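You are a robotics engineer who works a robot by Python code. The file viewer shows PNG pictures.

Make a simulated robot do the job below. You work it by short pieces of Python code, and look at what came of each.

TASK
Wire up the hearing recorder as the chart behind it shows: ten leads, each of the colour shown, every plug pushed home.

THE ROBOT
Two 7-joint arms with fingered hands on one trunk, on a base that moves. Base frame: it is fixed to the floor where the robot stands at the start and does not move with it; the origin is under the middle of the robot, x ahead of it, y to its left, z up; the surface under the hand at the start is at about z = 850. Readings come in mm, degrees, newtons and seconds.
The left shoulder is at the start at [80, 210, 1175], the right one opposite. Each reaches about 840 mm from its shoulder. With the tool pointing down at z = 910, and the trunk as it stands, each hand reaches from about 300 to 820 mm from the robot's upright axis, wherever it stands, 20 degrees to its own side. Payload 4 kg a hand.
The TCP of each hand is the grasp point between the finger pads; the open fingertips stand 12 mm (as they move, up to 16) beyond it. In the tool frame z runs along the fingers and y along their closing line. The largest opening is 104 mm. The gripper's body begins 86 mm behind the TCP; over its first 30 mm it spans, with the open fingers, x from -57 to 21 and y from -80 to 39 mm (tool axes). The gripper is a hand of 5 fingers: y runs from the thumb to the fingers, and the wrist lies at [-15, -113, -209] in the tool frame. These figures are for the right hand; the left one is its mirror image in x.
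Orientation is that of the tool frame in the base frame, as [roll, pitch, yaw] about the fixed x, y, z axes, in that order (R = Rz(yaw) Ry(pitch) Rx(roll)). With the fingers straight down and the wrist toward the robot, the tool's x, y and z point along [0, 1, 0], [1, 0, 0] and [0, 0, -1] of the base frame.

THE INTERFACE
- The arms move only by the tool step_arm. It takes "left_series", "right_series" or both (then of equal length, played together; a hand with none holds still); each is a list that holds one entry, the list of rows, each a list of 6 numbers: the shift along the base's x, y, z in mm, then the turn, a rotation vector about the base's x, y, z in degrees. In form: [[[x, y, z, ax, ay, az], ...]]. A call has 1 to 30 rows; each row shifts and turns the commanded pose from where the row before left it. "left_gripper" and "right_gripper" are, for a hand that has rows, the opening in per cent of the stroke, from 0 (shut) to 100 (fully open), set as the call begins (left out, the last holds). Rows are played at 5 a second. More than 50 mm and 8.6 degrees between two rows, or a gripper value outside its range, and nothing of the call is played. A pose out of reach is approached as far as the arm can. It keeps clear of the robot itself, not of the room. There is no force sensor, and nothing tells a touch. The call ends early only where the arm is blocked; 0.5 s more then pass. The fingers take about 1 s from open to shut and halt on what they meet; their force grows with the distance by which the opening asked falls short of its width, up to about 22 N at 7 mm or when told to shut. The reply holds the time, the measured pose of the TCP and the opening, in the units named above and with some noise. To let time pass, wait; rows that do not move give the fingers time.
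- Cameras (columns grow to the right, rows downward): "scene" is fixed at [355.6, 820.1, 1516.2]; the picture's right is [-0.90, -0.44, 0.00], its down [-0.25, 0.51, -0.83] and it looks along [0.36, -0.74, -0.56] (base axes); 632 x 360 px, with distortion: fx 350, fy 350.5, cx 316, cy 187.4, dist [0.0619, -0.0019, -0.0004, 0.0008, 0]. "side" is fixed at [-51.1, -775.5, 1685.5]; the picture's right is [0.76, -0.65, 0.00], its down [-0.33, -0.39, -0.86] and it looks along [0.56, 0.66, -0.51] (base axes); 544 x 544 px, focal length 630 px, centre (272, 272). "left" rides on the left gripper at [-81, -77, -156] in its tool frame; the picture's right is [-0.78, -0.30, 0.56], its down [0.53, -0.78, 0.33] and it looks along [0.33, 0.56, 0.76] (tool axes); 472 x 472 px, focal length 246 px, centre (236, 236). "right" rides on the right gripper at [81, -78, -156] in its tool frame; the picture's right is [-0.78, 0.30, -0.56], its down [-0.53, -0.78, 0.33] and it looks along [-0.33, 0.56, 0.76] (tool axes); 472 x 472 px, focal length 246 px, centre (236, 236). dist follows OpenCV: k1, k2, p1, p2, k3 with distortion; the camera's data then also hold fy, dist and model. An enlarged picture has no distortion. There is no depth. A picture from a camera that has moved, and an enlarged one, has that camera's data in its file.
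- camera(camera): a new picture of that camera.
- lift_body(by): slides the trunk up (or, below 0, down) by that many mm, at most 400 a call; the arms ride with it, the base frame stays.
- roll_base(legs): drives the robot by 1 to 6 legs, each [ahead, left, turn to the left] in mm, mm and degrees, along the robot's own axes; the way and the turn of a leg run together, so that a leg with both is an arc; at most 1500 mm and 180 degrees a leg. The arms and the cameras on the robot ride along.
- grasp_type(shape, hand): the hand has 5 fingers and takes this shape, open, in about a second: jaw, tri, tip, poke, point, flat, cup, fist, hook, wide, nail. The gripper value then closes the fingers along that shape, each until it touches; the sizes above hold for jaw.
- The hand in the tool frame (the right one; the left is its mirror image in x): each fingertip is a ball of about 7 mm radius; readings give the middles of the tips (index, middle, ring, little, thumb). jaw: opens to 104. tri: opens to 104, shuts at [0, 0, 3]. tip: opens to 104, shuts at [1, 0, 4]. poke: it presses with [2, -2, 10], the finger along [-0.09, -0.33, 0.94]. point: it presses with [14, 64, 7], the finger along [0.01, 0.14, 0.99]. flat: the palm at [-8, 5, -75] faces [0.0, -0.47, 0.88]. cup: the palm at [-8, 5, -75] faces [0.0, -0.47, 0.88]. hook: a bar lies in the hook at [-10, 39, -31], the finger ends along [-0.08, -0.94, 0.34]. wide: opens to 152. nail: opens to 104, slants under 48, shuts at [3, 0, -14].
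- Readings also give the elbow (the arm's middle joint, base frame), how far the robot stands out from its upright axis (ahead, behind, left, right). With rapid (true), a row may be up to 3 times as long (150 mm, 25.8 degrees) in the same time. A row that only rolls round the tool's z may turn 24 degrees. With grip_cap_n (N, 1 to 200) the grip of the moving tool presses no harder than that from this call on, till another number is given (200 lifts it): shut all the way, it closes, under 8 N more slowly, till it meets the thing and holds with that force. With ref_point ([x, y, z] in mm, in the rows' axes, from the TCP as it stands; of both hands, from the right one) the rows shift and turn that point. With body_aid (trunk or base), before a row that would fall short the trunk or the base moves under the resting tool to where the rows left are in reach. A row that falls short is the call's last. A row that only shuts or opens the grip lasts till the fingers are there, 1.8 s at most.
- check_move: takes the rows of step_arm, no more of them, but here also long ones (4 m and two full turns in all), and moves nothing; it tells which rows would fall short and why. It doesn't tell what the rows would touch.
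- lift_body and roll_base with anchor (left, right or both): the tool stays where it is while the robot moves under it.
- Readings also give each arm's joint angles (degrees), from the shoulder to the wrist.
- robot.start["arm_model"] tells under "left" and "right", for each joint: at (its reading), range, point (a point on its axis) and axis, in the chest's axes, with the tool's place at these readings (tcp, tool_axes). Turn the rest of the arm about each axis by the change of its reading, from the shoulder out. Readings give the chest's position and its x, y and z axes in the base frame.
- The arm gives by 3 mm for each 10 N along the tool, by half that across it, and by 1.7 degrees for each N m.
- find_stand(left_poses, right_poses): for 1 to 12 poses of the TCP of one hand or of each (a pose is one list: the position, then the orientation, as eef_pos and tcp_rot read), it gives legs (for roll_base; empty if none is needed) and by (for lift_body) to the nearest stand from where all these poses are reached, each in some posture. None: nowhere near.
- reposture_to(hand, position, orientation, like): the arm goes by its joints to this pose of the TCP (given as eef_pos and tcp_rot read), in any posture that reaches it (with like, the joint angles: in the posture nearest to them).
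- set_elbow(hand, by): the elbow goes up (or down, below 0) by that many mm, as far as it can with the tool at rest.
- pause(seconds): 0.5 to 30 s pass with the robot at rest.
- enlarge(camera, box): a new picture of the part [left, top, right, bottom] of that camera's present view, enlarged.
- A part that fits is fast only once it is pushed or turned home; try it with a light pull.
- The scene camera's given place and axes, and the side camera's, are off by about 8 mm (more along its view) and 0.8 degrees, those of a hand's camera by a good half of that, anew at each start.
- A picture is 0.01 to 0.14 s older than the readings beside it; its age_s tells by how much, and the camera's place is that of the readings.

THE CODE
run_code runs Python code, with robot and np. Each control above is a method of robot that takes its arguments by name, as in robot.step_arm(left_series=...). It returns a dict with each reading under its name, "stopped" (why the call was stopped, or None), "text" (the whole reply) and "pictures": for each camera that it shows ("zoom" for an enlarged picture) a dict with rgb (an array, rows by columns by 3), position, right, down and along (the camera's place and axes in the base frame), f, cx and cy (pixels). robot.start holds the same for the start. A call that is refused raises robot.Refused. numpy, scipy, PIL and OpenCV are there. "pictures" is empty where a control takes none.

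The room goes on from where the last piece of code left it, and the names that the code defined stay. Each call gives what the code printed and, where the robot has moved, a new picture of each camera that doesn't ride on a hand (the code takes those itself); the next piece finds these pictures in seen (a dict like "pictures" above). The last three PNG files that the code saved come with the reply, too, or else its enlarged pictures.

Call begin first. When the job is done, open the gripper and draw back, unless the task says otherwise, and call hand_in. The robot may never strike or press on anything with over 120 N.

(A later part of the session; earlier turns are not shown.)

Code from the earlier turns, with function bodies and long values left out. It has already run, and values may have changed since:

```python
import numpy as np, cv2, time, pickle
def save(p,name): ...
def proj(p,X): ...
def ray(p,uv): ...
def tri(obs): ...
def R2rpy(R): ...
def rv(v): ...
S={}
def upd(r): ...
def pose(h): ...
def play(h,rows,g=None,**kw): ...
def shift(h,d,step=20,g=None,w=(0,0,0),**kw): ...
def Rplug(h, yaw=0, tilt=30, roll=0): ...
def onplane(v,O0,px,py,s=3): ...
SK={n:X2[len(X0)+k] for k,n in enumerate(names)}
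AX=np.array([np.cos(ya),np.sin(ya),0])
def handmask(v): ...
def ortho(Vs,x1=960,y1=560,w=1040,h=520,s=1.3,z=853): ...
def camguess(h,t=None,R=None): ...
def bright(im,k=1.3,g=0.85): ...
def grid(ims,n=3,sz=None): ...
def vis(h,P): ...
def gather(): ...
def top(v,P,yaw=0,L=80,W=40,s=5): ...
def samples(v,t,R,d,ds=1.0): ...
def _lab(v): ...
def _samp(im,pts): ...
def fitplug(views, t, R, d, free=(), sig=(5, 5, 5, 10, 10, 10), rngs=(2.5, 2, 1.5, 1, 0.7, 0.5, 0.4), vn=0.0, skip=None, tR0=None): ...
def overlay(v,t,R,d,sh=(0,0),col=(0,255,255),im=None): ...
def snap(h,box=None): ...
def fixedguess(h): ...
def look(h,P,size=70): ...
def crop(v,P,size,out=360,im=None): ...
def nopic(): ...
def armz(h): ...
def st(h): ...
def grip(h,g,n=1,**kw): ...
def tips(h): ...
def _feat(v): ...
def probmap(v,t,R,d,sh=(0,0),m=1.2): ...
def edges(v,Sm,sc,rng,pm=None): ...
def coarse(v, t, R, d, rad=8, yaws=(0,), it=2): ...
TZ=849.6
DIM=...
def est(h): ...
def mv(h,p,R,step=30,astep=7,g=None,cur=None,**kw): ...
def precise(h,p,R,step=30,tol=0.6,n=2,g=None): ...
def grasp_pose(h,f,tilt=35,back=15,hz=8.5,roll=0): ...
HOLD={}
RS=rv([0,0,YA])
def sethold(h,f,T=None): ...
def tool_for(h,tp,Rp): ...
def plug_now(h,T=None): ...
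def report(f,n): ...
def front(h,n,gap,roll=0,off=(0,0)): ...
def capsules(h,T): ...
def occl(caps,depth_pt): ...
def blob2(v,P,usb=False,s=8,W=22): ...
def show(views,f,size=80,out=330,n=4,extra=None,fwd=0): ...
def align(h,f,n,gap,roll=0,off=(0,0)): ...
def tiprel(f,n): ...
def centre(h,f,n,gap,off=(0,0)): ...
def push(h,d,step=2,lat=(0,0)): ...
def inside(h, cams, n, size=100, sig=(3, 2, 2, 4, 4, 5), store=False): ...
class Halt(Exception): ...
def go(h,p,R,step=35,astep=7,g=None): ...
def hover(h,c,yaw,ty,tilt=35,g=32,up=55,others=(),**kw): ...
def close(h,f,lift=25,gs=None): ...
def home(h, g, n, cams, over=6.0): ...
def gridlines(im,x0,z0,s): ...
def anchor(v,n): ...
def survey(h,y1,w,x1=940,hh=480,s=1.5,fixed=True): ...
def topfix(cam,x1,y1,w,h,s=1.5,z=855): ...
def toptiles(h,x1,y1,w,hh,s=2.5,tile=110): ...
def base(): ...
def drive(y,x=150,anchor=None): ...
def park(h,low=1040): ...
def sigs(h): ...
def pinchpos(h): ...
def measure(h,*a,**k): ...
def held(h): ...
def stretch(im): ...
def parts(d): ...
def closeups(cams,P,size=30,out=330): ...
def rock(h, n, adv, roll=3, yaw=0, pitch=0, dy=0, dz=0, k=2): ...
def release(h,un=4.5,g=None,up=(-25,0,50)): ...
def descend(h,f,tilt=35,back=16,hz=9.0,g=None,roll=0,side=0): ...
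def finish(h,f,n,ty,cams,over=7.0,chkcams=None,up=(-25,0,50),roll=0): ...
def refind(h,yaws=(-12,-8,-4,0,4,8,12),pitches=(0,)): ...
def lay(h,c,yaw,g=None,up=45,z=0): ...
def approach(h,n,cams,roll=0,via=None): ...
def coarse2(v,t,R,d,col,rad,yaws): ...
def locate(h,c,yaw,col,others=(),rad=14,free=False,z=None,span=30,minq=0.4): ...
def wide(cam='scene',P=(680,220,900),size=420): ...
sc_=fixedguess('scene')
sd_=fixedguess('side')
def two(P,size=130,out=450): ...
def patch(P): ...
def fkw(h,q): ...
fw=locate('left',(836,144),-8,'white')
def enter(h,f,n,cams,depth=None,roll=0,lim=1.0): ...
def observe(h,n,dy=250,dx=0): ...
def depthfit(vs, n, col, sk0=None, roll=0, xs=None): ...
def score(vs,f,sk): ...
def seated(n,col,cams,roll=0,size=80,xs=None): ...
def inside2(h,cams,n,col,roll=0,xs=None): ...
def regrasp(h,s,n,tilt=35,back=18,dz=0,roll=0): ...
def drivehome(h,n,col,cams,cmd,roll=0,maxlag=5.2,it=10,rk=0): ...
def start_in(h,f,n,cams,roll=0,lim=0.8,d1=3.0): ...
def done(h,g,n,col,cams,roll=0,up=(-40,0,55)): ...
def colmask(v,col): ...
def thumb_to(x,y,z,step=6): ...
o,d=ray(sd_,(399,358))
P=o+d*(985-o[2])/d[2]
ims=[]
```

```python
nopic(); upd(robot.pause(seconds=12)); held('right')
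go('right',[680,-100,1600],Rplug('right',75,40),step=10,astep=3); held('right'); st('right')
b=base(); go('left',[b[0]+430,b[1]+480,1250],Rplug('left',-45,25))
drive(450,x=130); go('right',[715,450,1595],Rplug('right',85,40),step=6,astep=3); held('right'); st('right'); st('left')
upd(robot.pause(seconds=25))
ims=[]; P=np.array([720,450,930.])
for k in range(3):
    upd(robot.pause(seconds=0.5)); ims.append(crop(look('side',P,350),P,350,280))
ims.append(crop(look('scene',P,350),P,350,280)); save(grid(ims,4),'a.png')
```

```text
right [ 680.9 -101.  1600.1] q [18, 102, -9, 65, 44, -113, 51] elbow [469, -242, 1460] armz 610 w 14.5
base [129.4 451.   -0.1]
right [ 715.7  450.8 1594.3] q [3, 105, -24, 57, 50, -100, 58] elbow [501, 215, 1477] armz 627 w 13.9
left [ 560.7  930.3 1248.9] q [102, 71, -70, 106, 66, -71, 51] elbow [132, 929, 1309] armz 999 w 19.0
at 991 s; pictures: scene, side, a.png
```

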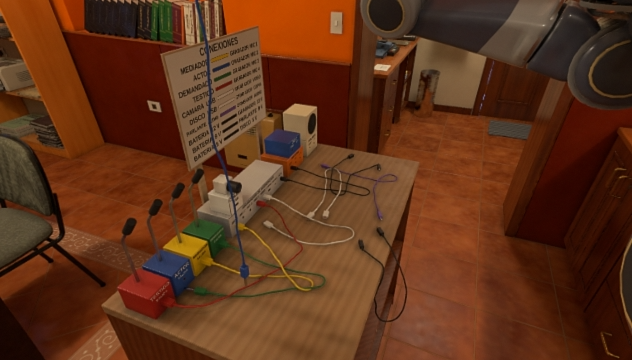

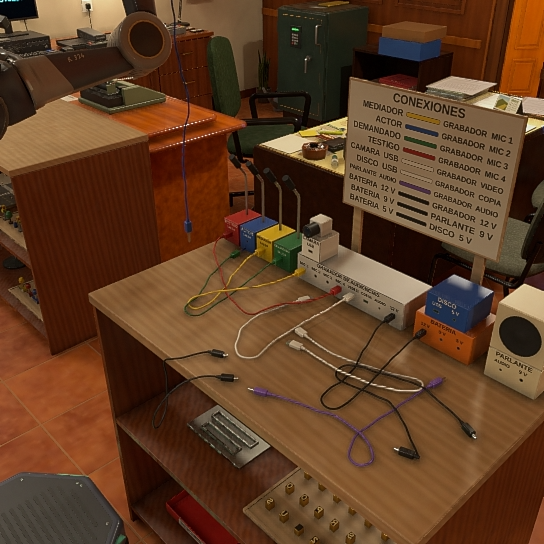

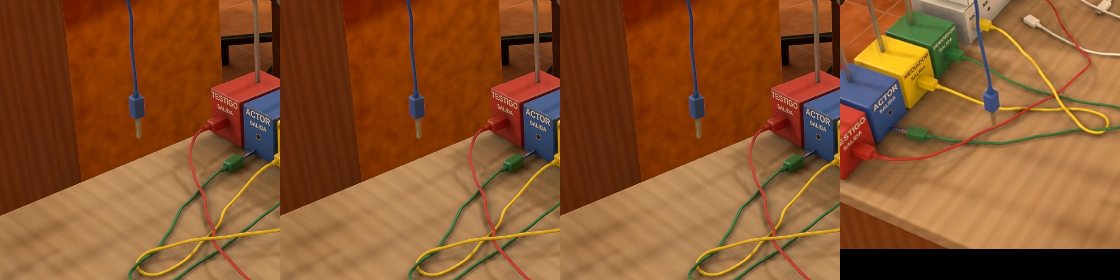

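```python
nopic(); Pk,e=tri([(sc_,(246,285)),(sd_,(189,243))]); print(Pk,e)
shift('right',[740-Pk[0],465-Pk[1],-(Pk[2]-TZ)+6],step=3); upd(robot.pause(seconds=2)); shift('right',[-30,0,-16],step=4); shift('right',[-70,-5,-60],step=7); upd(robot.pause(seconds=0.5)); held('right'); st('right')
save(two(np.array([700,450,880.]),260,380),'a.png')
```

```text
[708.19 431.52 942.98] [2.35, 2.35]
right [ 648.8  478.6 1431.4] q [7, 76, -30, 97, 44, -102, 72] elbow [490, 198, 1321] armz 471 w 13.5
at 1007 s; pictures: scene, side, a.png
```

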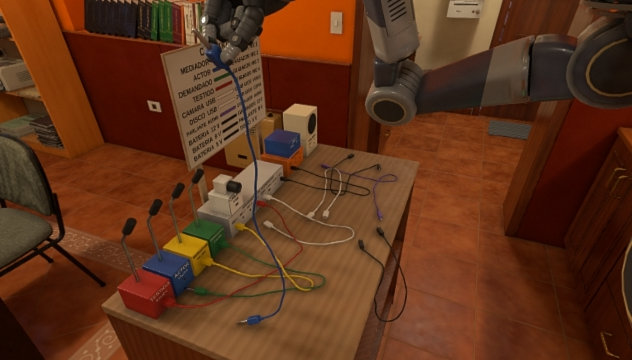

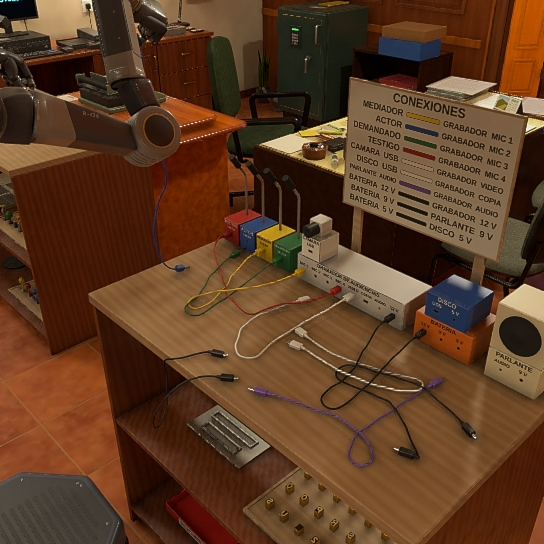

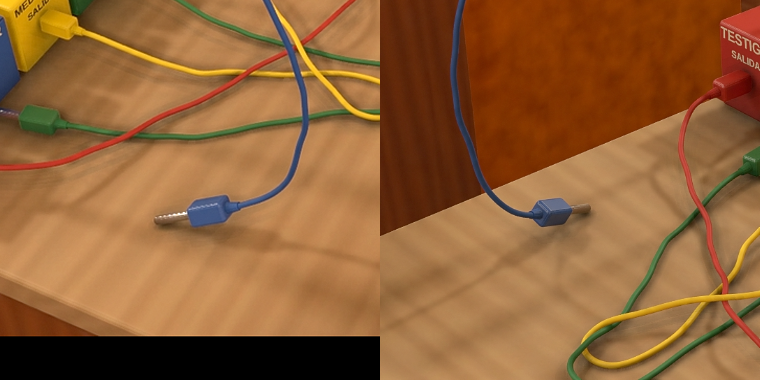

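```python
nopic(); go('right',[590,430,1400],Rplug('right',60,40),step=12,astep=4); upd(robot.lift_body(by=-110)); st('right')
go('right',[590,310,1270],Rplug('right',35,38),step=12,astep=4); upd(robot.lift_body(by=float(1174.3-S['chest position'][2]))); held('right'); st('right')
go('right',[690,220,1050],Rplug('right',5,35),step=12,astep=4); go('right',[800,185,925],Rplug('right',3,35),step=12,astep=4); held('right'); drive(450,x=150); st('right')
f0=refind('right',yaws=(-10,-5,0,5,10),pitches=(-12,-6,0,6)); print(pinchpos('right'))
n='mic2'; CAMS=('scene','side'); f0=measure('right',CAMS); save(show(f0['views'],f0,70,280),'a.png')
```

```text
right [ 589.6  430.2 1290. ] q [17, 82, -48, 118, 43, -116, 112] elbow [487, 138, 1254] armz 404 w 12.0
right [ 589.5  309.3 1140.9] q [39, 96, -60, 124, 58, -115, 136] elbow [432, 37, 1198] armz 348 w 12.8
base [147.6 447.1   0.2]
right [822.2 187.6 926.6] q [29, 83, -100, 72, 37, -85, 150] elbow [480, 73, 1150] armz 239 w 14.2
refind [-0.47 -3.12  3.37] [  0.11 -11.94 -11.  ] [0.16]
[-15.37   0.08   0.93]
moved in hand [ 1.9   0.43 -0.07] [ 0.05 -1.15 -1.76] inl [0.14, 0.06, 0.03] sd [0.35 0.47 0.84 2.85 2.03 0.98] anch []
  pinch in plug [-17.23  -0.88   1.35]
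at 1025 s; pictures: scene, side, a.png
```

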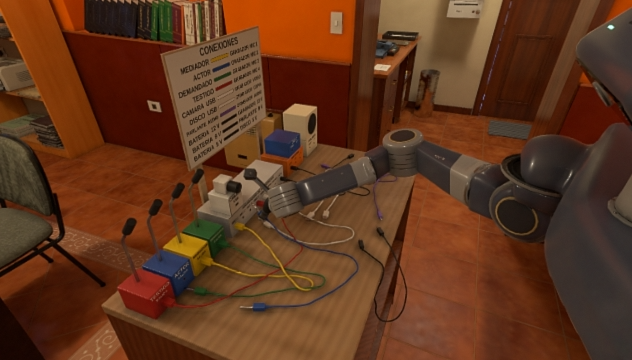

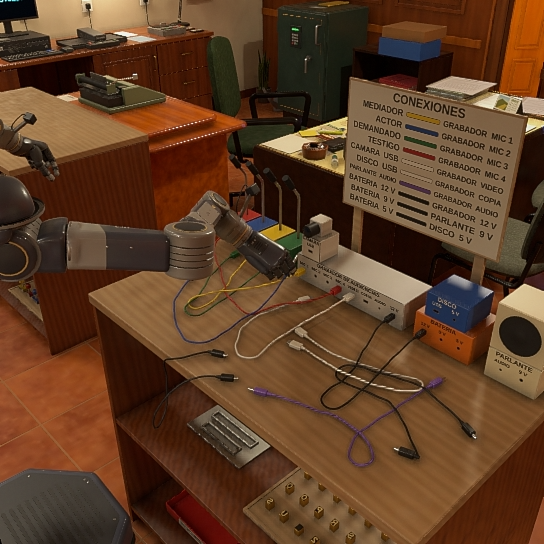

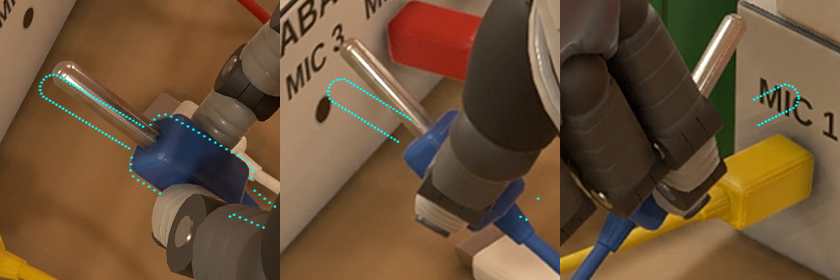

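```python
nopic(); f0=refind('right',yaws=(0,6,12),pitches=(-8,-16,-24)); f0=measure('right',CAMS); print(R2rpy(f0['R']))
shift('right',[-10,-5,10]); upd(robot.pause(seconds=0.5)); v=look('scene',(840,146,855),100); ff=fitplug([v],fw['t'],fw['R'],DIM['usb'],sig=(3,3,.3,1,1,5)); print(ff['t']-fw['t'],ff['inl'])
R=Rplug('right',-12,35); pz=pinchpos('right')[2]; c=fw['c'].copy(); c[2]=TZ+10+7.4+min(max(pz,0),2.5); p=c-R@np.array([0,0,2.8])
go('right',p+[0,0,16],R,step=10); upd(robot.pause(seconds=0.5)); mv('right',p+[0,0,8],R,step=4); grip('right',4,3,grip_cap_n=2); shift('right',[0,0,-8.5],step=1.2); upd(robot.pause(seconds=0.5))
sethold('right',dict(t=np.array([c[0],c[1],TZ+17.4])+rv([0,0,-12])[:,0]*16,R=rv([0,0,-12]),d=DIM['jack']),est('right'))
f0=refind('right',yaws=(-8,-4,0,4,8),pitches=(0,-8)); f0=measure('right',CAMS); print(R2rpy(f0['R'])); save(show(f0['views'],f0,80,280),'a.png')
```

```text
refind [-0.77 -0.41  4.43] [  0.01 -16.14   0.81] [0.48]
moved in hand [ 1.46 -0.22 -0.18] [-0.21 -0.69  0.74] inl [0.42, 0.12, 0.02] sd [0.24 0.25 0.41 2.54 1.08 0.55] anch []
  pinch in plug [-18.12   0.21   2.02]
[ -0.36 -26.14  -6.97]
[-0.13  0.21 -0.01] [0.83]
refind [ 0.41  0.54 -0.13] [-0.7   0.01  1.08] [0.79]
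moved in hand [-0.17  0.07  0.03] [-0.66  0.    0.02] inl [0.78, 0.0, 0.42] sd [0.23 0.22 0.29 1.84 0.27 0.17] anch []
  pinch in plug [-16.99  -0.09   1.09]
[ -1.36   0.02 -10.9 ]
at 1033 s; pictures: scene, side, a.png
```

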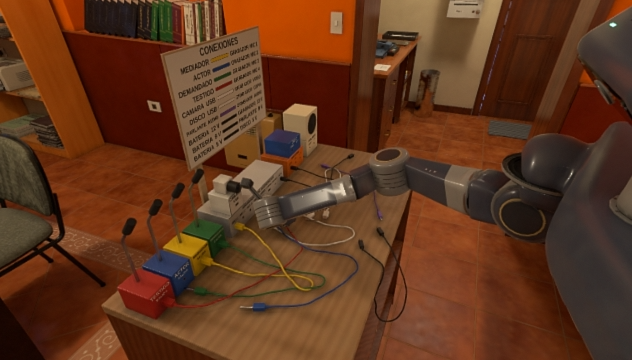

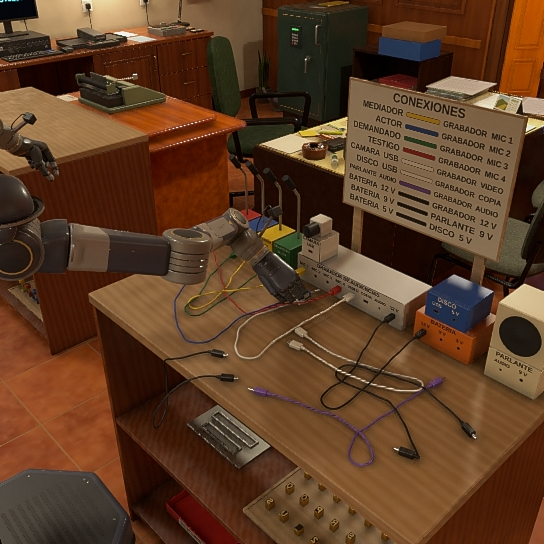

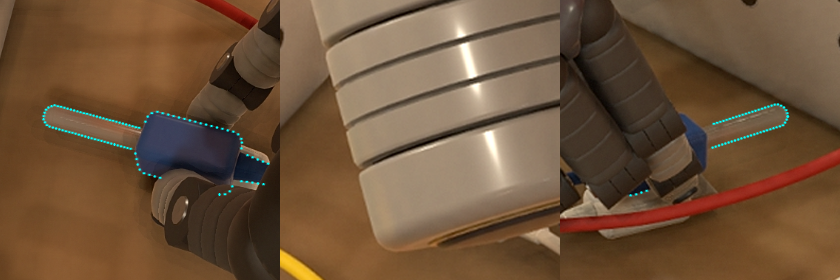

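```python
lib34 = r'''
def finish(h,f,n,col,cams,over=7.0,chkcams=None,up=(-45,0,50),roll=0):
    g=enter(h,f,n,cams,roll=roll); save(show(g['views'],g,60,250),'a.png'); cmd=g['cmd']; fr=RS.T@(g['t']-SK[n])
    if cmd-fr[0]>4.5: raise Halt('did not enter')
    push(h,-3-cmd,lat=(-0.6*fr[1],-0.6*fr[2])); g=inside(h,cams,n); fr=RS.T@(g['t']-SK[n])
    if -3-fr[0]>7.5: raise Halt('stuck')
    push(h,over+3,step=1.5,lat=(-0.5*fr[1],-0.5*fr[2])); g=inside2(h,cams,n,col,roll); g['cmd']=over
    if (g['t']-SK[n])@AX<-0.7: push(h,1.5,step=1); g=inside2(h,cams,n,col,roll); g['cmd']=over+1.5
    return done(h,g,n,col,chkcams or cams,roll,up)
'''
open('lib34.py','w').write(lib34); exec(lib34)
nopic(); grip('right',4,4,grip_cap_n=200); shift('right',[0,0,22],step=6); CAMS=('side',)
f=approach('right',n,CAMS); save(show(f['views'],f,70,280,extra=SK[n],fwd=8),'b.png')
s=finish('right',f,n,'blue',CAMS,chkcams=('right','side'))
```

```text
refind [-0.03 -0.13 -0.23] [-0.16  0.3   0.31] [0.7]
moved in hand [-0.06 -0.01 -0.17] [-0.09 -0.16  0.2 ] inl [0.66, 0.09] sd [0.25 0.31 0.68 1.75 1.5  0.67] anch [[0.2, -0.6], None]
  tip rel [-8.4   0.41 -1.03] face rel [-38.     0.17  -1.04] rpy rel [-0.24 -0.01  0.46]
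  pinch in plug [-16.9    0.2    1.45]
moved in hand [-0.05 -0.    0.03] [-0.1   0.09 -0.02] inl [0.61, 0.11] sd [0.22 0.28 0.66 1.77 1.41 0.65] anch [[0.9, -0.8], None]
  tip rel [-4.7  -0.56  0.29] face rel [-34.3   -0.53   0.4 ] rpy rel [-0.51  0.2  -0.06]
  pinch in plug [-16.85   0.19   1.39]
right [853.2 173.6 886. ] q [25, 79, -99, 59, 35, -78, 148] elbow [489, 92, 1117] armz 200 w 9.9
moved in hand [ 0.49 -0.42  0.22] [ 0.49 -0.75 -0.38] inl [0.61, 0.15] sd [0.17 0.23 0.54 1.81 1.12 0.53] anch [[1.2, -1.4], None]
  tip rel [-1.69  0.08 -0.16] face rel [-31.29   0.29  -0.45] rpy rel [ 0.03 -0.57 -0.41]
  pinch in plug [-17.32   0.51   1.39]
moved in hand [-0.24 -0.19 -0.35] [1.44 0.02 0.33] inl [0.55, 0.01] w 10.4 hand says face [-25.26  -0.11   0.85]
  tip rel [ 4.1  -0.37  0.79] face rel [-25.5   -0.3    0.49] rpy rel [ 1.49 -0.57 -0.13]
moved in hand [-0.39  0.02  0.28] [ 1.09 -0.8   0.39] inl [0.49, 0.0] w 10.4 hand says face [-20.65  -1.     1.3 ]
  tip rel [ 8.55 -1.03  2.32] face rel [-21.04  -0.98   1.58] rpy rel [ 1.07 -1.43 -0.11]
moved in hand [-2.05 -0.23 -0.82] [-0.95 -0.83  1.24] inl [0.31, 0.0] w 10.6 hand says face [-8.17 -0.53 -0.1 ]
  tip rel [19.38 -0.51 -0.27] face rel [-10.22  -0.73  -0.94] rpy rel [-0.48 -1.28  0.42]
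face [ 0.35 -0.5   0.14] rpy [-1.06 -0.91  0.26] hand [ 2.02 -0.42  0.43] inl [0.25, 0.0] w 10.3
mic2 face rel [-0.08 -0.5   0.35] rpy [ 0.4   0.12 -0.58] inl [0.42, 0.33]
at 1054 s; pictures: scene, side, b.png, a.png
```

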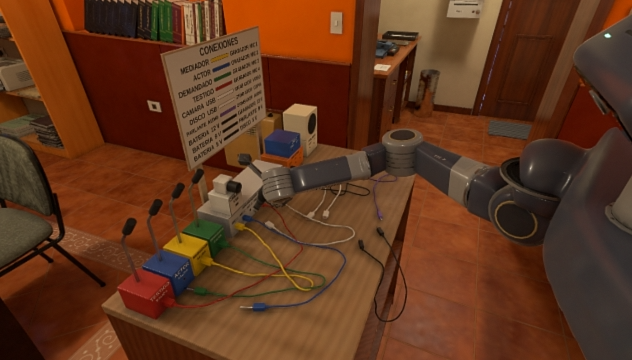

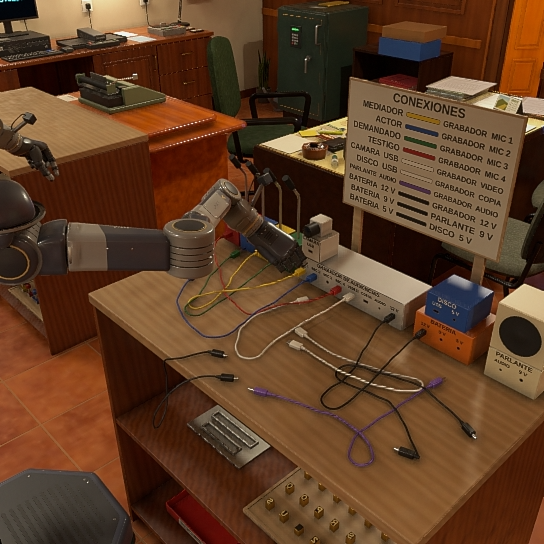

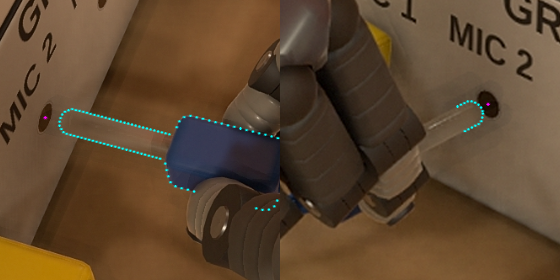

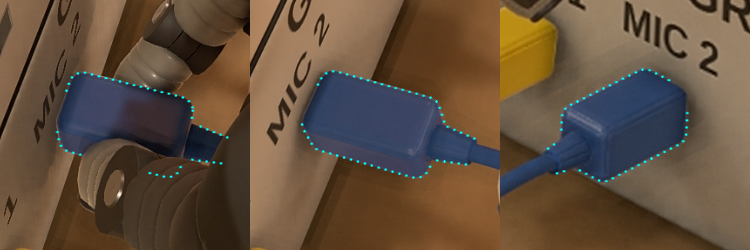

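```python
open('NOTES.txt','w').write('''home so far: demandado(green) mediador(yellow) video(W1b) mic4(red) testigo(red) mic1(yellow) r12+b12(K2) mic2(blue)
todo: W1a->cam, G1->mic3, B2->actor, W2->copia,dusb, P->raudio,paudio, K3->b9,p9, K1(front edge)->b5,d5
mishaps: USB plug slipped onto table once; yellow pin missed MIC1 once and pressed on the front; K1 loop hangs over front edge; blue pin slipped
''')
nopic(); go('right',[760,70,1010],Rplug('right',50,20)); upd(robot.pause(seconds=0.8)); st('right')
save(toptiles('right',920,260,220,220,3),'a.png')
```

```text
right [ 761.    70.5 1010.7] q [65, 94, -90, 84, 67, -58, 74] elbow [340, -44, 1200] armz 351 w 21.5
at 1057 s; pictures: scene, side, a.png
```

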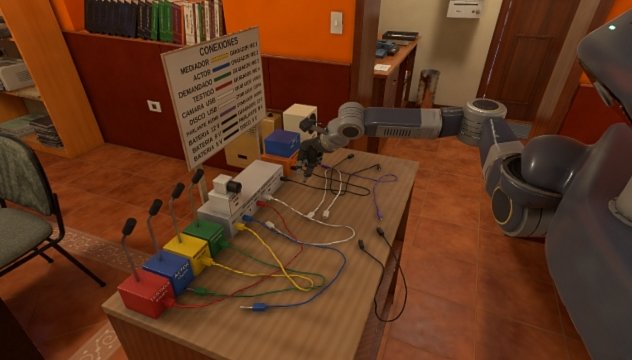

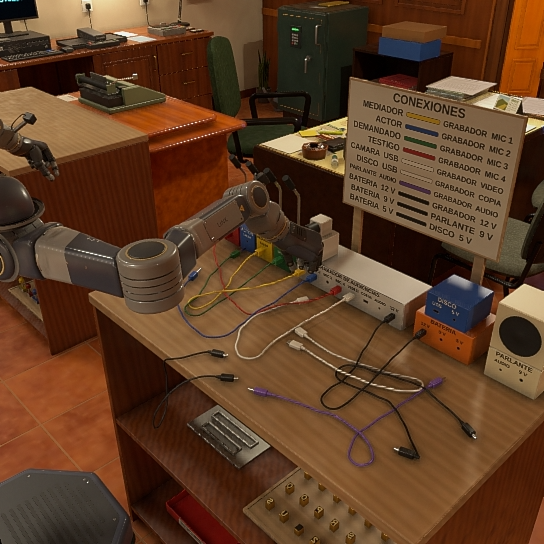

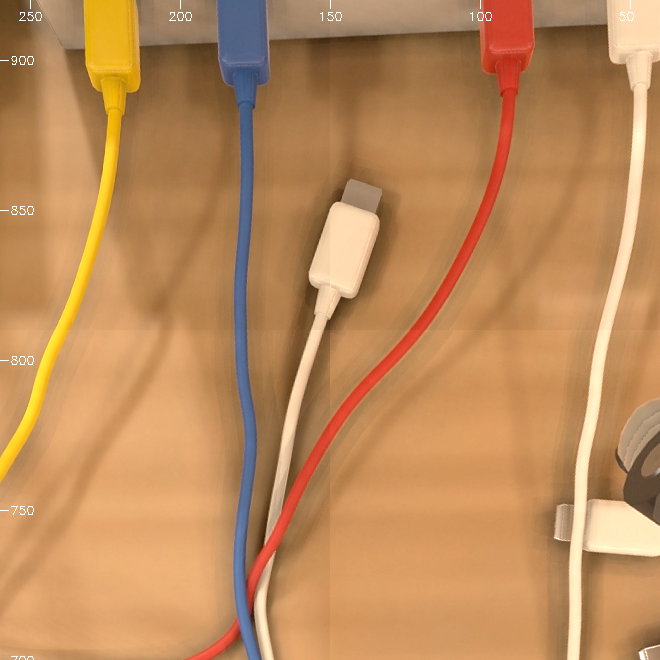

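```python
lib35 = r'''
def lightpick(h,f,back=15,lift=22):
    descend(h,f,hz=8.4,back=back); grip(h,20); grip(h,5,4,grip_cap_n=6); sethold(h,f,est(h)); shift(h,[0,0,lift],step=5); upd(robot.pause(seconds=0.5)); print('w',S[h+'_gripper_width']); held(h)
def deepen(h,tp,Rp,cams):
    # tp,Rp: pose of the held plug when it rests on the step
    p,R=tool_for(h,tp+[0,0,5],Rp); go(h,p,R,step=8,astep=3); upd(robot.pause(seconds=0.5)); held(h); refind(h,yaws=(-6,-3,0,3,6),pitches=(0,-6))
    f=measure(h,cams,sig=(2,2,2,3,4,5)); save(show(f['views'],f,60,280),'a.png'); e=tp-f['t']; pz=pinchpos(h)[2]; print('to step',e,'pinch',pz)
    if f['inl'][0]<0.25: raise Halt('poor fit')
    t,R=f['views'][0]['T']; p,Rn=tool_for(h,tp,rv([0,0,R2rpy(Rp)[2]-R2rpy(f['R'])[2]])@f['R']); mv(h,p+[0,0,-0.3],Rn,step=2,cur=(t,R))
    grip(h,5,3,grip_cap_n=1.5); shift(h,[0,0,-(pz+0.3)],step=1); upd(robot.pause(seconds=0.5))
    sethold(h,dict(t=tp,R=Rp,d=HOLD[h]['d']),est(h)); f=measure(h,cams,sig=(2,2,1,3,4,5)); pz=pinchpos(h)[2]
    if abs(pz+0.4)>0.7: shift(h,[0,0,-(pz+0.4)],step=1); upd(robot.pause(seconds=0.5)); sethold(h,f,est(h))
    grip(h,5,4,grip_cap_n=200); shift(h,[0,0,14],step=5); upd(robot.pause(seconds=0.5)); f=measure(h,cams,sig=(2,2,2,2.5,4,5)); print(R2rpy(f['R'])); save(show(f['views'],f,60,280),'a.png'); return f
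'''
open('lib35.py','w').write(lib35); exec(lib35)
nopic(); go('right',[640,20,1040],Rplug('right',70,35)); drive(-90); observe('right','mic4',dy=270)
go('left',[700,300,1020],Rplug('left',-25,35)); st('left')
f=hover('left',(837,145),-15,'white',g=29,up=60); lightpick('left',f,back=13,lift=45); f0=measure('left',('right',),sig=(2,2,2,3,4,5)); save(show(f0['views'],f0,60,280),'a.png')
```

```text
base [151.6 -88.4  -0.1]
right [ 688.8 -173.5  958.5] q [49, 60, -76, 72, 118, -60, 0] elbow [388, -507, 1022] armz 177 w 18.3
left [ 701.   300.3 1019.8] q [74, 70, -72, 106, 36, -81, 100] elbow [292, 395, 1071] armz 286 w 19.0
plug [835.42 145.93 854.61] rpy [  0.03   0.02 -16.29] inl [0.37] coarse 0.79
Traceback (most recent call last):
  File "code126", line 19, in <module>
    f=hover('left',(837,145),-15,'white',g=29,up=60); lightpick('left',f,back=13,lift=45); f0=measure('left',('right',),sig=(2,2,2,3,4,5)); save(show(f0['views'],f0,60,280),'a.png')
Halt: poor fit
at 1070 s; pictures: scene, side, a.png
```

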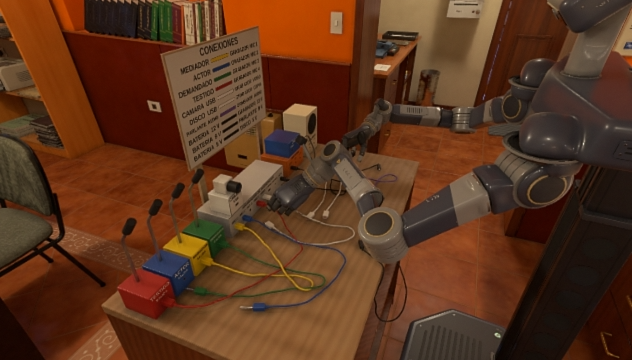

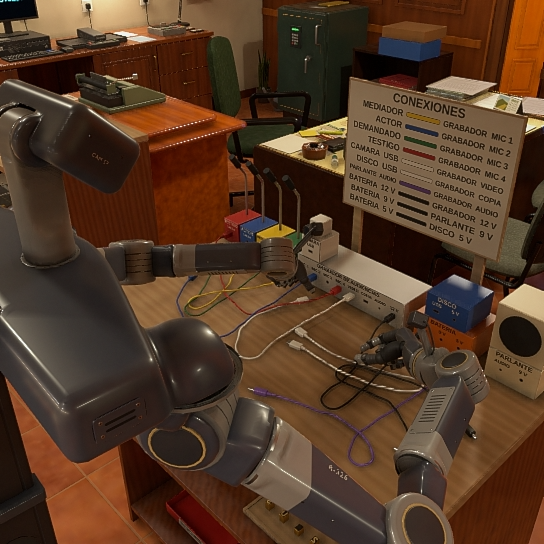

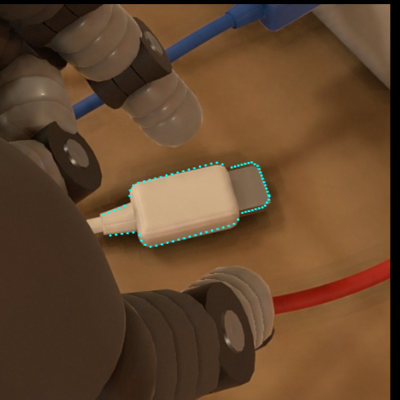

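```python
import os
import re,glob
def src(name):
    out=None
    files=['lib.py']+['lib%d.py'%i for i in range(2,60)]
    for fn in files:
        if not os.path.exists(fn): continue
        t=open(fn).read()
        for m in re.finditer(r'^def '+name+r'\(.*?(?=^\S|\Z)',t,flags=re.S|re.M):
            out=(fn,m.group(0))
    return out
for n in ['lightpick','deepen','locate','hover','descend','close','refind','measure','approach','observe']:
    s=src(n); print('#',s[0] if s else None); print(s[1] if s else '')
```

```text
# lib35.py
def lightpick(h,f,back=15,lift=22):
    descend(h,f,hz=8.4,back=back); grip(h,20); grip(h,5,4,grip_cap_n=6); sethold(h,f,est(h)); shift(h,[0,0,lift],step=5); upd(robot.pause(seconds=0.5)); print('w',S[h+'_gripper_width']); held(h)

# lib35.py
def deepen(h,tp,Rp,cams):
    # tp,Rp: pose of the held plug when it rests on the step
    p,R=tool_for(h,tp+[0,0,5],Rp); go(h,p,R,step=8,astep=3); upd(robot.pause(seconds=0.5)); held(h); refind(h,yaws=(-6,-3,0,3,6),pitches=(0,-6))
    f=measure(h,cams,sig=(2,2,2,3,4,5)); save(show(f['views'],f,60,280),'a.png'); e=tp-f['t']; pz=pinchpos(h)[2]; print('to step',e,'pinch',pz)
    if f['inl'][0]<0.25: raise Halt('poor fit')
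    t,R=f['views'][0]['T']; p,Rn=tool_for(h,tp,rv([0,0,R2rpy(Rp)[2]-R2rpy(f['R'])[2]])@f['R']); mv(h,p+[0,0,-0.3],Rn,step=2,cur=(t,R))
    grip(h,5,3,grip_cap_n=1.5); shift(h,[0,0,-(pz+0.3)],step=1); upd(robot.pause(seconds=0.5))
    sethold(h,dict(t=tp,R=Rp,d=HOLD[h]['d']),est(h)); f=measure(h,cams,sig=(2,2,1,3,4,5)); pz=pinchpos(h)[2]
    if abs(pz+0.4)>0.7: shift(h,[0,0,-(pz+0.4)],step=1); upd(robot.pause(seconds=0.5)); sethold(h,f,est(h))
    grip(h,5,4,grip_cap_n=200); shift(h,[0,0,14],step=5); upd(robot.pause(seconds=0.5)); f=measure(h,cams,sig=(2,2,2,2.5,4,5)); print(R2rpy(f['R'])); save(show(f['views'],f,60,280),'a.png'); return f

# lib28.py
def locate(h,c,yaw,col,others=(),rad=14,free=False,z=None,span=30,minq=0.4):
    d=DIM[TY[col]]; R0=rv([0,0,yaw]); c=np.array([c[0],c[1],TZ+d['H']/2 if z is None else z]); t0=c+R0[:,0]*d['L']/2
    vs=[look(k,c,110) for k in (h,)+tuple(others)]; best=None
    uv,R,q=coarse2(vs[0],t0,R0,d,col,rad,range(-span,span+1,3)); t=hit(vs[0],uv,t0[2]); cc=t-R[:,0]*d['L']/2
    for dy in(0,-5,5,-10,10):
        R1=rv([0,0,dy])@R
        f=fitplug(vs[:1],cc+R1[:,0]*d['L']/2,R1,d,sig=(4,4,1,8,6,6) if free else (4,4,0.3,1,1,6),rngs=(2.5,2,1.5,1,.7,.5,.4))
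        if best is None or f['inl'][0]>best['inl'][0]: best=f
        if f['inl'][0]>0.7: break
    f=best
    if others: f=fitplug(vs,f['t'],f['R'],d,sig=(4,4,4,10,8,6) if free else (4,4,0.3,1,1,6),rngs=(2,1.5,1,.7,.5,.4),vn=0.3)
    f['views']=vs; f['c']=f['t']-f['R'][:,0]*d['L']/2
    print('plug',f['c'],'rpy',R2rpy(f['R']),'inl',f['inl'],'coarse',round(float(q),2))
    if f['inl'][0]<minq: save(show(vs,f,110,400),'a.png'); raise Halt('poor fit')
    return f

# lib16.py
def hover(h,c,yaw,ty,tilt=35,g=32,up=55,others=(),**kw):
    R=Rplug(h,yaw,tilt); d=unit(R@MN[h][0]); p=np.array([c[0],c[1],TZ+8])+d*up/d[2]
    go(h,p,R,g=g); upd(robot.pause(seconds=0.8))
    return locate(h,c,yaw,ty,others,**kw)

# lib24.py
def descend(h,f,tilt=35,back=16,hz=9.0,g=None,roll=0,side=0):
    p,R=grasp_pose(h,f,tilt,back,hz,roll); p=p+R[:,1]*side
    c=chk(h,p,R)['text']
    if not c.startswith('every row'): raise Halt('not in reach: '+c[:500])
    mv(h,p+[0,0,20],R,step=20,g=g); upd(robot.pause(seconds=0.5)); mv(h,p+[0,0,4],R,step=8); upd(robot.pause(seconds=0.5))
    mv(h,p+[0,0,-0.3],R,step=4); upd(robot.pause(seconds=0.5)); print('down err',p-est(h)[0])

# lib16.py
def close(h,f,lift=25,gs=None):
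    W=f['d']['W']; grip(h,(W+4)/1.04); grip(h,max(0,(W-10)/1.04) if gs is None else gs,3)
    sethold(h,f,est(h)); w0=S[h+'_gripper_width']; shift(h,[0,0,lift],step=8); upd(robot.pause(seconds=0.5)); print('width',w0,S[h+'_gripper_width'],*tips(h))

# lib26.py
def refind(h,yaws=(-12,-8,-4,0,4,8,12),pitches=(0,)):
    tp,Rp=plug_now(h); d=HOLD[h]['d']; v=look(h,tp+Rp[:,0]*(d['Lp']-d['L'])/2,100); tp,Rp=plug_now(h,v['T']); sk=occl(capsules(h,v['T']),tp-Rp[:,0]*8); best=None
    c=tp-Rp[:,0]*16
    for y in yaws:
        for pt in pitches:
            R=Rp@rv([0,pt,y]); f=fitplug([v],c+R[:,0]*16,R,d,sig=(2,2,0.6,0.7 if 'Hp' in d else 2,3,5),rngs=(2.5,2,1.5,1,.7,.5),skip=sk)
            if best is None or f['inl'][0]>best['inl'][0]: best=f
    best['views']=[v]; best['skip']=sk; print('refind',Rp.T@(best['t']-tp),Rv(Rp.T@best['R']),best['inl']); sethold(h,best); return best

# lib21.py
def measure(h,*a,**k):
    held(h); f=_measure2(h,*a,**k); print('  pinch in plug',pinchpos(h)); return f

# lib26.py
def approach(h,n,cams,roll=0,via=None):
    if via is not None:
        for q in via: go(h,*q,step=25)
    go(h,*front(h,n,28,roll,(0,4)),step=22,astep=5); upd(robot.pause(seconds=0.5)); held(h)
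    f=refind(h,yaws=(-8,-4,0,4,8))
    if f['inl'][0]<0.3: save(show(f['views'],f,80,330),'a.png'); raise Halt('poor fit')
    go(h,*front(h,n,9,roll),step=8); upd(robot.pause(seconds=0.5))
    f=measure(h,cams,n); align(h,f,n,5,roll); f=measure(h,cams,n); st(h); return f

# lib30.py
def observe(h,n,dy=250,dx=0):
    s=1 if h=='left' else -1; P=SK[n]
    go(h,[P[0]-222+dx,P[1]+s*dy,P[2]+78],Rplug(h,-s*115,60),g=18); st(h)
at 1070 s; pictures: none, as the robot has not moved
```

```python
nopic()
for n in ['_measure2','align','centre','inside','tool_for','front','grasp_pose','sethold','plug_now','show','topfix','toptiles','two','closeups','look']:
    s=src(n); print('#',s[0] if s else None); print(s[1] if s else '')
print(DIM)
f=locate('left',(836,146),-16,'white',minq=0.25)
save(show(f['views'],f,110,500),'a.png'); st('left'); st('right')
```

```text
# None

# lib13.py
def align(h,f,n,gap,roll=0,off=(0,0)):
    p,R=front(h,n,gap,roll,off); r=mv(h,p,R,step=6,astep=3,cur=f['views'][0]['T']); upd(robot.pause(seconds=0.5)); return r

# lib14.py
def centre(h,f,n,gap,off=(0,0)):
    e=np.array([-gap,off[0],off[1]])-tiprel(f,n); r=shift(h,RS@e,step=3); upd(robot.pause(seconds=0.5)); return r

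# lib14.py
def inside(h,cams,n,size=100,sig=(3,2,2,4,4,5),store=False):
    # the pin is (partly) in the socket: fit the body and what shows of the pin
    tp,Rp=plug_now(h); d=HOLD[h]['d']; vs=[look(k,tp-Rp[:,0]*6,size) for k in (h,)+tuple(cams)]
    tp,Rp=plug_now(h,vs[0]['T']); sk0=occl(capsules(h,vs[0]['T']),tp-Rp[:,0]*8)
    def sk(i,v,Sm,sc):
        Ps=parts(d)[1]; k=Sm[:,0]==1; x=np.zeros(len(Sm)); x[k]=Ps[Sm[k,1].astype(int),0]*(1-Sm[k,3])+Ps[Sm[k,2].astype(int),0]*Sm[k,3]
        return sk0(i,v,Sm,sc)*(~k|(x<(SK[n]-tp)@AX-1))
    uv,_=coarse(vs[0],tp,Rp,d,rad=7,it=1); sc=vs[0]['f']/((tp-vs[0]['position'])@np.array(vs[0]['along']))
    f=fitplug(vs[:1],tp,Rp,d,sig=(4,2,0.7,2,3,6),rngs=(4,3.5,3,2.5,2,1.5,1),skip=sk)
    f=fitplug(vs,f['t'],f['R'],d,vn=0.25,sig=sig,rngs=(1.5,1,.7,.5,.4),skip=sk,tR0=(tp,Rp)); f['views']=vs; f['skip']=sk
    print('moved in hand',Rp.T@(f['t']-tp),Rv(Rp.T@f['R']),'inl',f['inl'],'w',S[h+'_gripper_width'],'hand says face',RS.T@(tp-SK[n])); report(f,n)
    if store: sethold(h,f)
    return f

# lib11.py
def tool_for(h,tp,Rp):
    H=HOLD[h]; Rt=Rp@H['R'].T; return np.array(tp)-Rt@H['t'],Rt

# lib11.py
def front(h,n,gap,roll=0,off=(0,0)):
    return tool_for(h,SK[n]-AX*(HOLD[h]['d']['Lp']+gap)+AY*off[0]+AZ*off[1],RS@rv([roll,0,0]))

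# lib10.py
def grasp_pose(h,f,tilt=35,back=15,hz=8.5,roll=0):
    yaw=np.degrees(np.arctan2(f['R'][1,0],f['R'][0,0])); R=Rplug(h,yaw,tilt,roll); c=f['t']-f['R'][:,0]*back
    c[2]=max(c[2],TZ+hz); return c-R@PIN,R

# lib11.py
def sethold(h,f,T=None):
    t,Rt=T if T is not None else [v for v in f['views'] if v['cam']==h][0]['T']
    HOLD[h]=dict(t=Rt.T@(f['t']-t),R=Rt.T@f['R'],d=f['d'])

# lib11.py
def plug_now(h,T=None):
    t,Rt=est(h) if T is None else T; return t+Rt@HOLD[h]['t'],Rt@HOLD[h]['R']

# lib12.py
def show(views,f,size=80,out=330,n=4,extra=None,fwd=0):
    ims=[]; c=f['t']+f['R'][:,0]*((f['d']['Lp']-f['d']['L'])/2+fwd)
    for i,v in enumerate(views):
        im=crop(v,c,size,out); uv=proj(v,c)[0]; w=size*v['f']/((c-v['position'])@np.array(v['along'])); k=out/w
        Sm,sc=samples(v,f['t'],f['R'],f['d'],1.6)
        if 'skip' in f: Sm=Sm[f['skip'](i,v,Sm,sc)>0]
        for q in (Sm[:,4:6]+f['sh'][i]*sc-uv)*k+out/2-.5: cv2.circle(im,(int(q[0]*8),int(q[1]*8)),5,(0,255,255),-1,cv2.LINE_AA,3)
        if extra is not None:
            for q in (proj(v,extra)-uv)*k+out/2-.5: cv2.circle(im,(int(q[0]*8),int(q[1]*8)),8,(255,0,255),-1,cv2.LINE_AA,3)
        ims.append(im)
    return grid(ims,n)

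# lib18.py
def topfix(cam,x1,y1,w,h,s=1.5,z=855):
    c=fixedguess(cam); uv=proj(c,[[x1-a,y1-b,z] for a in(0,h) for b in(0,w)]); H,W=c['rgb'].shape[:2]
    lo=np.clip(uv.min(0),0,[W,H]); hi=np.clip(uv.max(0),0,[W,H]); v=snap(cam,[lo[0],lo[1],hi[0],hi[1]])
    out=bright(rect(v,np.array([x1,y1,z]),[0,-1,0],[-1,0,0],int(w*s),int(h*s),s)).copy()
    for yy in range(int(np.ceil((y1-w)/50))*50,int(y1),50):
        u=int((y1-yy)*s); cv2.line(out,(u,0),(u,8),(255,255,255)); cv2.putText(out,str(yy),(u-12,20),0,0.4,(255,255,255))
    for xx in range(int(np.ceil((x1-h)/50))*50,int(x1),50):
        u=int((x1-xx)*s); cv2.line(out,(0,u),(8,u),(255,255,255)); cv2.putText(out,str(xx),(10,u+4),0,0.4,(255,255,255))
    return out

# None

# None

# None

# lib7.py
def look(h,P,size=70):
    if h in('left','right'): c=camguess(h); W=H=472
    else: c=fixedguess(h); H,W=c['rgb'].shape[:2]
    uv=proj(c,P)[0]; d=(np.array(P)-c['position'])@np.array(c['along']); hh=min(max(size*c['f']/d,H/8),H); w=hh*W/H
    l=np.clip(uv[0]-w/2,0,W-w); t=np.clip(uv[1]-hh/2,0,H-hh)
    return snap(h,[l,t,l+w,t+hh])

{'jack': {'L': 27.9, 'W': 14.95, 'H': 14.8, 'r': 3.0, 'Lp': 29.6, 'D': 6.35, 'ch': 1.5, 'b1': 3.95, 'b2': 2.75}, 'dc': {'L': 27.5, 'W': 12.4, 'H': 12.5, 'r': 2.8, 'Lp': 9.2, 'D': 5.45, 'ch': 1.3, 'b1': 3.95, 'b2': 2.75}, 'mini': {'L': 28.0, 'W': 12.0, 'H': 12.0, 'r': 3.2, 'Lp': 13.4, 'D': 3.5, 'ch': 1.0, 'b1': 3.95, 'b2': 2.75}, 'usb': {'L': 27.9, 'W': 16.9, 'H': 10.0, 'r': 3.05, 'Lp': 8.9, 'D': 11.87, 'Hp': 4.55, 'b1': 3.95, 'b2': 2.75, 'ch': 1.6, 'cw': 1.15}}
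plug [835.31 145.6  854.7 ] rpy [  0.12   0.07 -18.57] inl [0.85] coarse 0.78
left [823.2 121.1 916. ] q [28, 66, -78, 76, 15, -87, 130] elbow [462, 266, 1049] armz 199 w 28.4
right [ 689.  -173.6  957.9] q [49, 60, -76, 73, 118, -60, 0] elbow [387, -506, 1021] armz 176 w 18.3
at 1070 s; pictures: a.png
```

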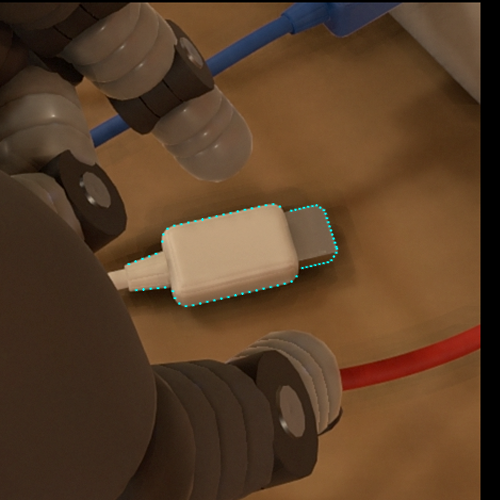

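```python
nopic()
lightpick('left',f,back=13,lift=45)
f=refind('left',yaws=(-6,-3,0,3,6),pitches=(0,-6,6))
print(pinchpos('left'))
save(show(f['views'],f,70,400),'a.png')
save(topfix('side',950,350,500,350,1.8),'b.png')
```

```text
down err [ 0.27 -0.11 -2.26]
w 18.1
refind [-0.18  0.15  1.74] [-0.14 -5.39 -2.97] [0.57]
[-13.98  -1.17   4.74]
at 1080 s; pictures: scene, side, a.png, b.png
```

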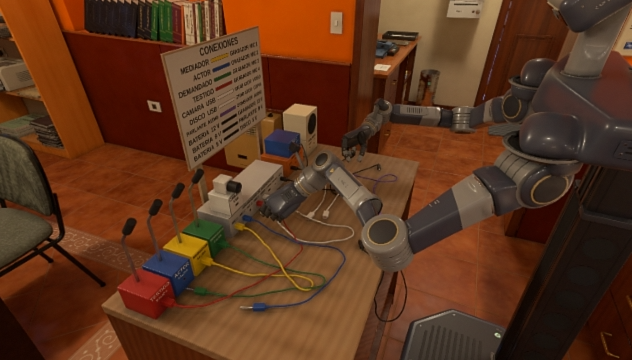

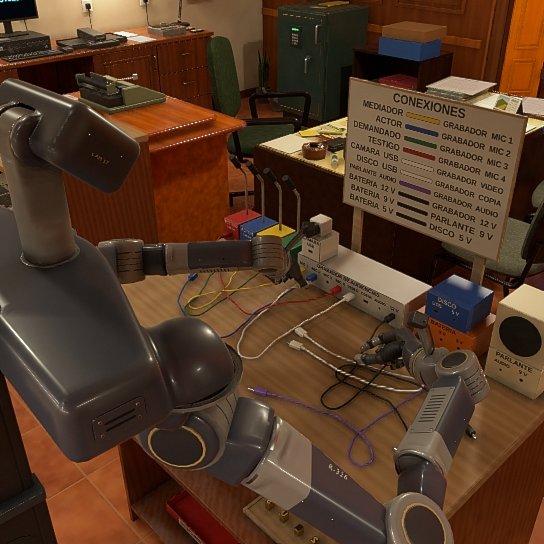

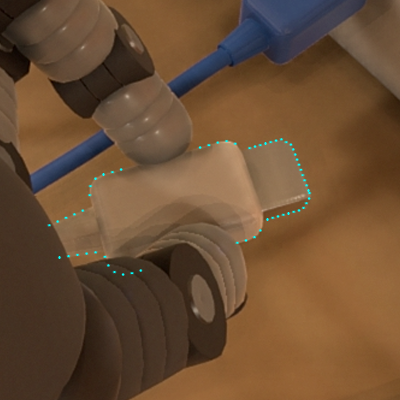

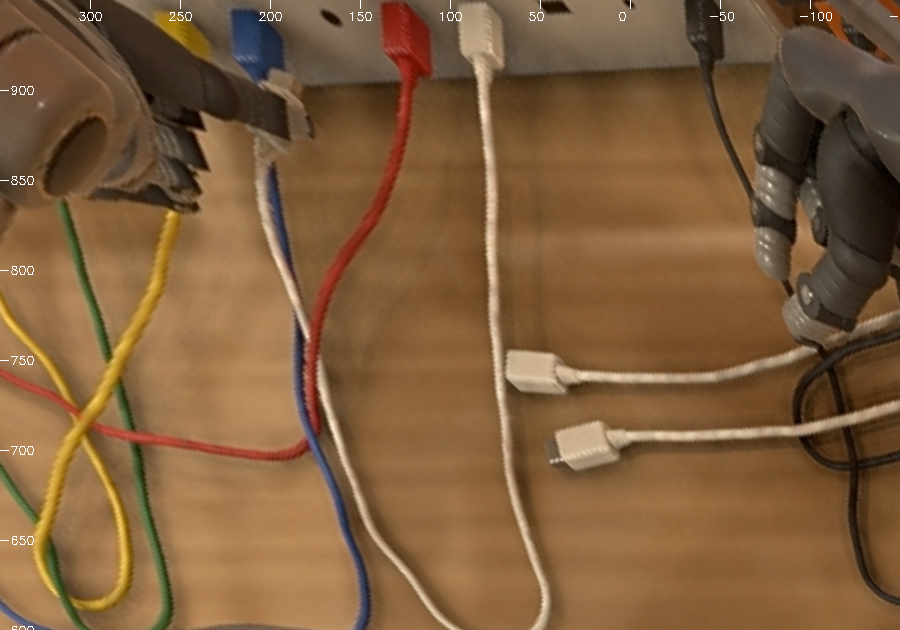

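```python
nopic()
tp=SK['mic4']-AX*(8.9+2.0)+[0,0,12.4]
go('left',*tool_for('left',tp+[-12,0,14],RS),step=12,astep=4); upd(robot.pause(seconds=0.5)); held('left')
f=refind('left',yaws=(-6,-3,0,3,6),pitches=(0,-6))
f=measure('left',('right',),sig=(2,2,2,3,4,5)); print(R2rpy(f['R']), tp-f['t'])
save(show(f['views'],f,70,400),'a.png')
```

```text
refind [ 0.14 -0.1   0.05] [-0.05 -1.58 -1.05] [0.6]
moved in hand [ 0.04 -0.02 -0.02] [0.23 0.35 0.14] inl [0.6, 0.06] sd [0.27 0.37 0.46 2.24 0.82 0.52] anch []
  pinch in plug [-14.04  -1.26   5.02]
[-0.04 -1.34  2.1 ] [ 12.32   0.7  -13.47]
at 1083 s; pictures: scene, side, a.png
```

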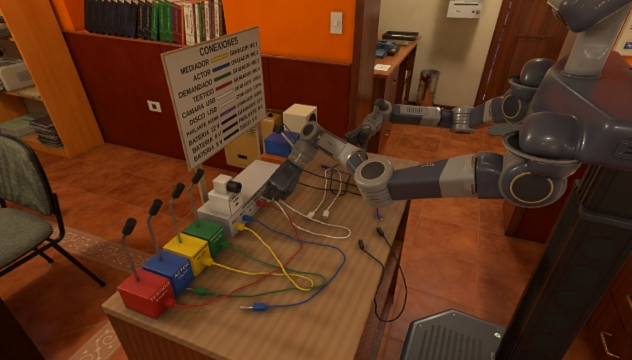

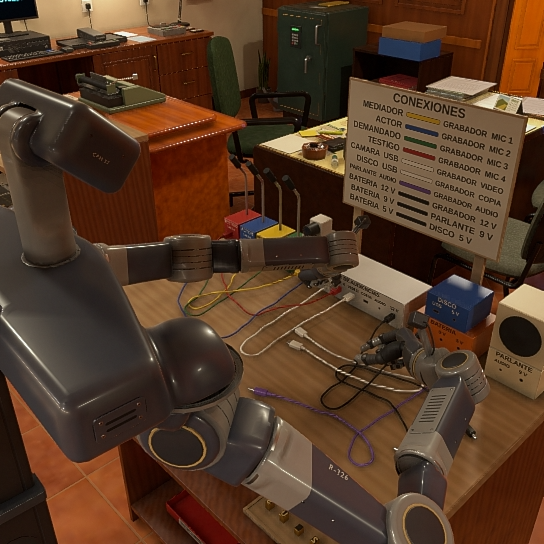

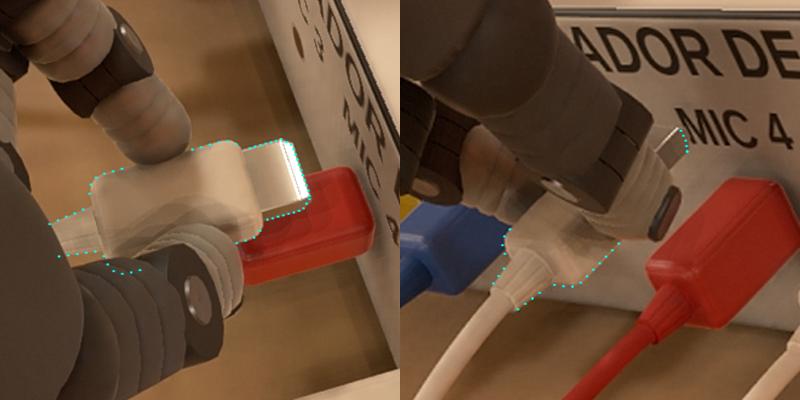

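```python
nopic()
f=deepen('left',tp,RS,('right',))
```

```text
refind [ 0.07 -0.16  0.26] [ 0.01 -0.49 -0.53] [0.48]
moved in hand [ 1.11  0.41 -0.92] [ 0.76 -0.08 -0.24] inl [0.36, 0.12] sd [0.28 0.52 0.87 2.66 2.06 1.02] anch []
  pinch in plug [-15.15  -1.62   5.84]
to step [-1.61  0.3  -4.52] pinch 5.837885008871758
moved in hand [-0.77 -0.8  -0.13] [ 0.84  0.17 -2.72] inl [0.51, 0.09] sd [0.27 0.47 0.7  2.37 1.5  0.83] anch []
  pinch in plug [-14.58  -2.32   0.12]
moved in hand [-0.26  0.39  0.17] [ 0.2  -0.93  0.38] inl [0.39, 0.01] sd [0.29 0.51 1.03 2.38 2.83 1.23] anch []
  pinch in plug [-14.33  -2.61   0.2 ]
[ 1.06 -0.73  0.62]
at 1091 s; pictures: scene, side, a.png
```

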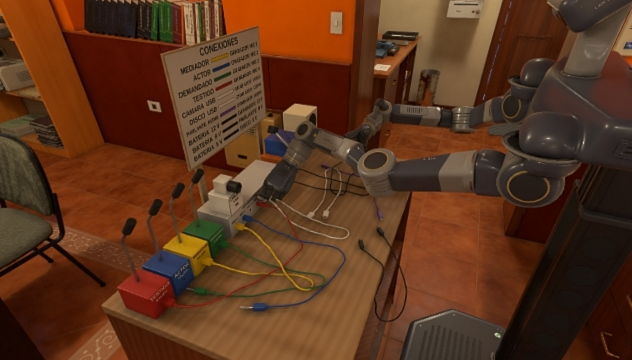

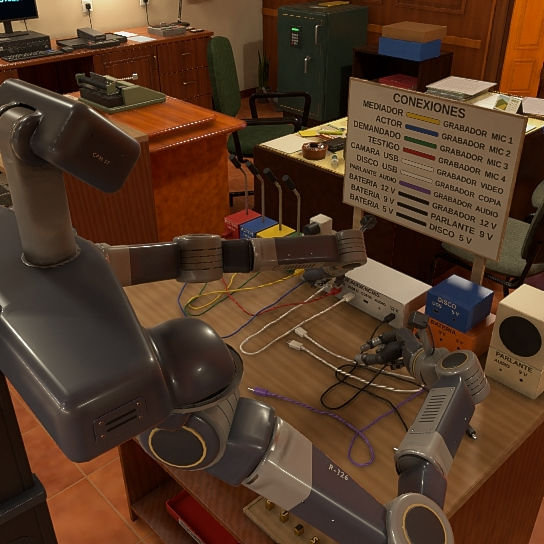

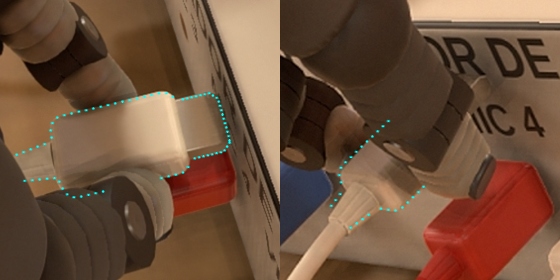

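```python
nopic()
shift('left',RS@np.array([-35,0,20.]),step=12)
go('left',*front('left','cam',50,0,(0,0)),step=18,astep=4); upd(robot.pause(seconds=0.5)); held('left')
observe('right','cam',dy=270); upd(robot.pause(seconds=0.5))
vs=[look(k,SK['cam']-AX*20+[0,0,20],190) for k in ('left','right','scene','side')]
save(grid([crop(v,SK['cam']-AX*20+[0,0,20],190,450) for v in vs],2),'a.png'); st('left')
```

```text
right [ 683.8  -73.9 1020.3] q [39, 69, -77, 81, 114, -48, 18] elbow [433, -491, 1063] armz 213 w 18.3
left [833.4 189.3 946.2] q [19, 74, -70, 55, 20, -101, 133] elbow [496, 233, 1084] armz 234 w 11.4
at 1097 s; pictures: scene, side, a.png
```

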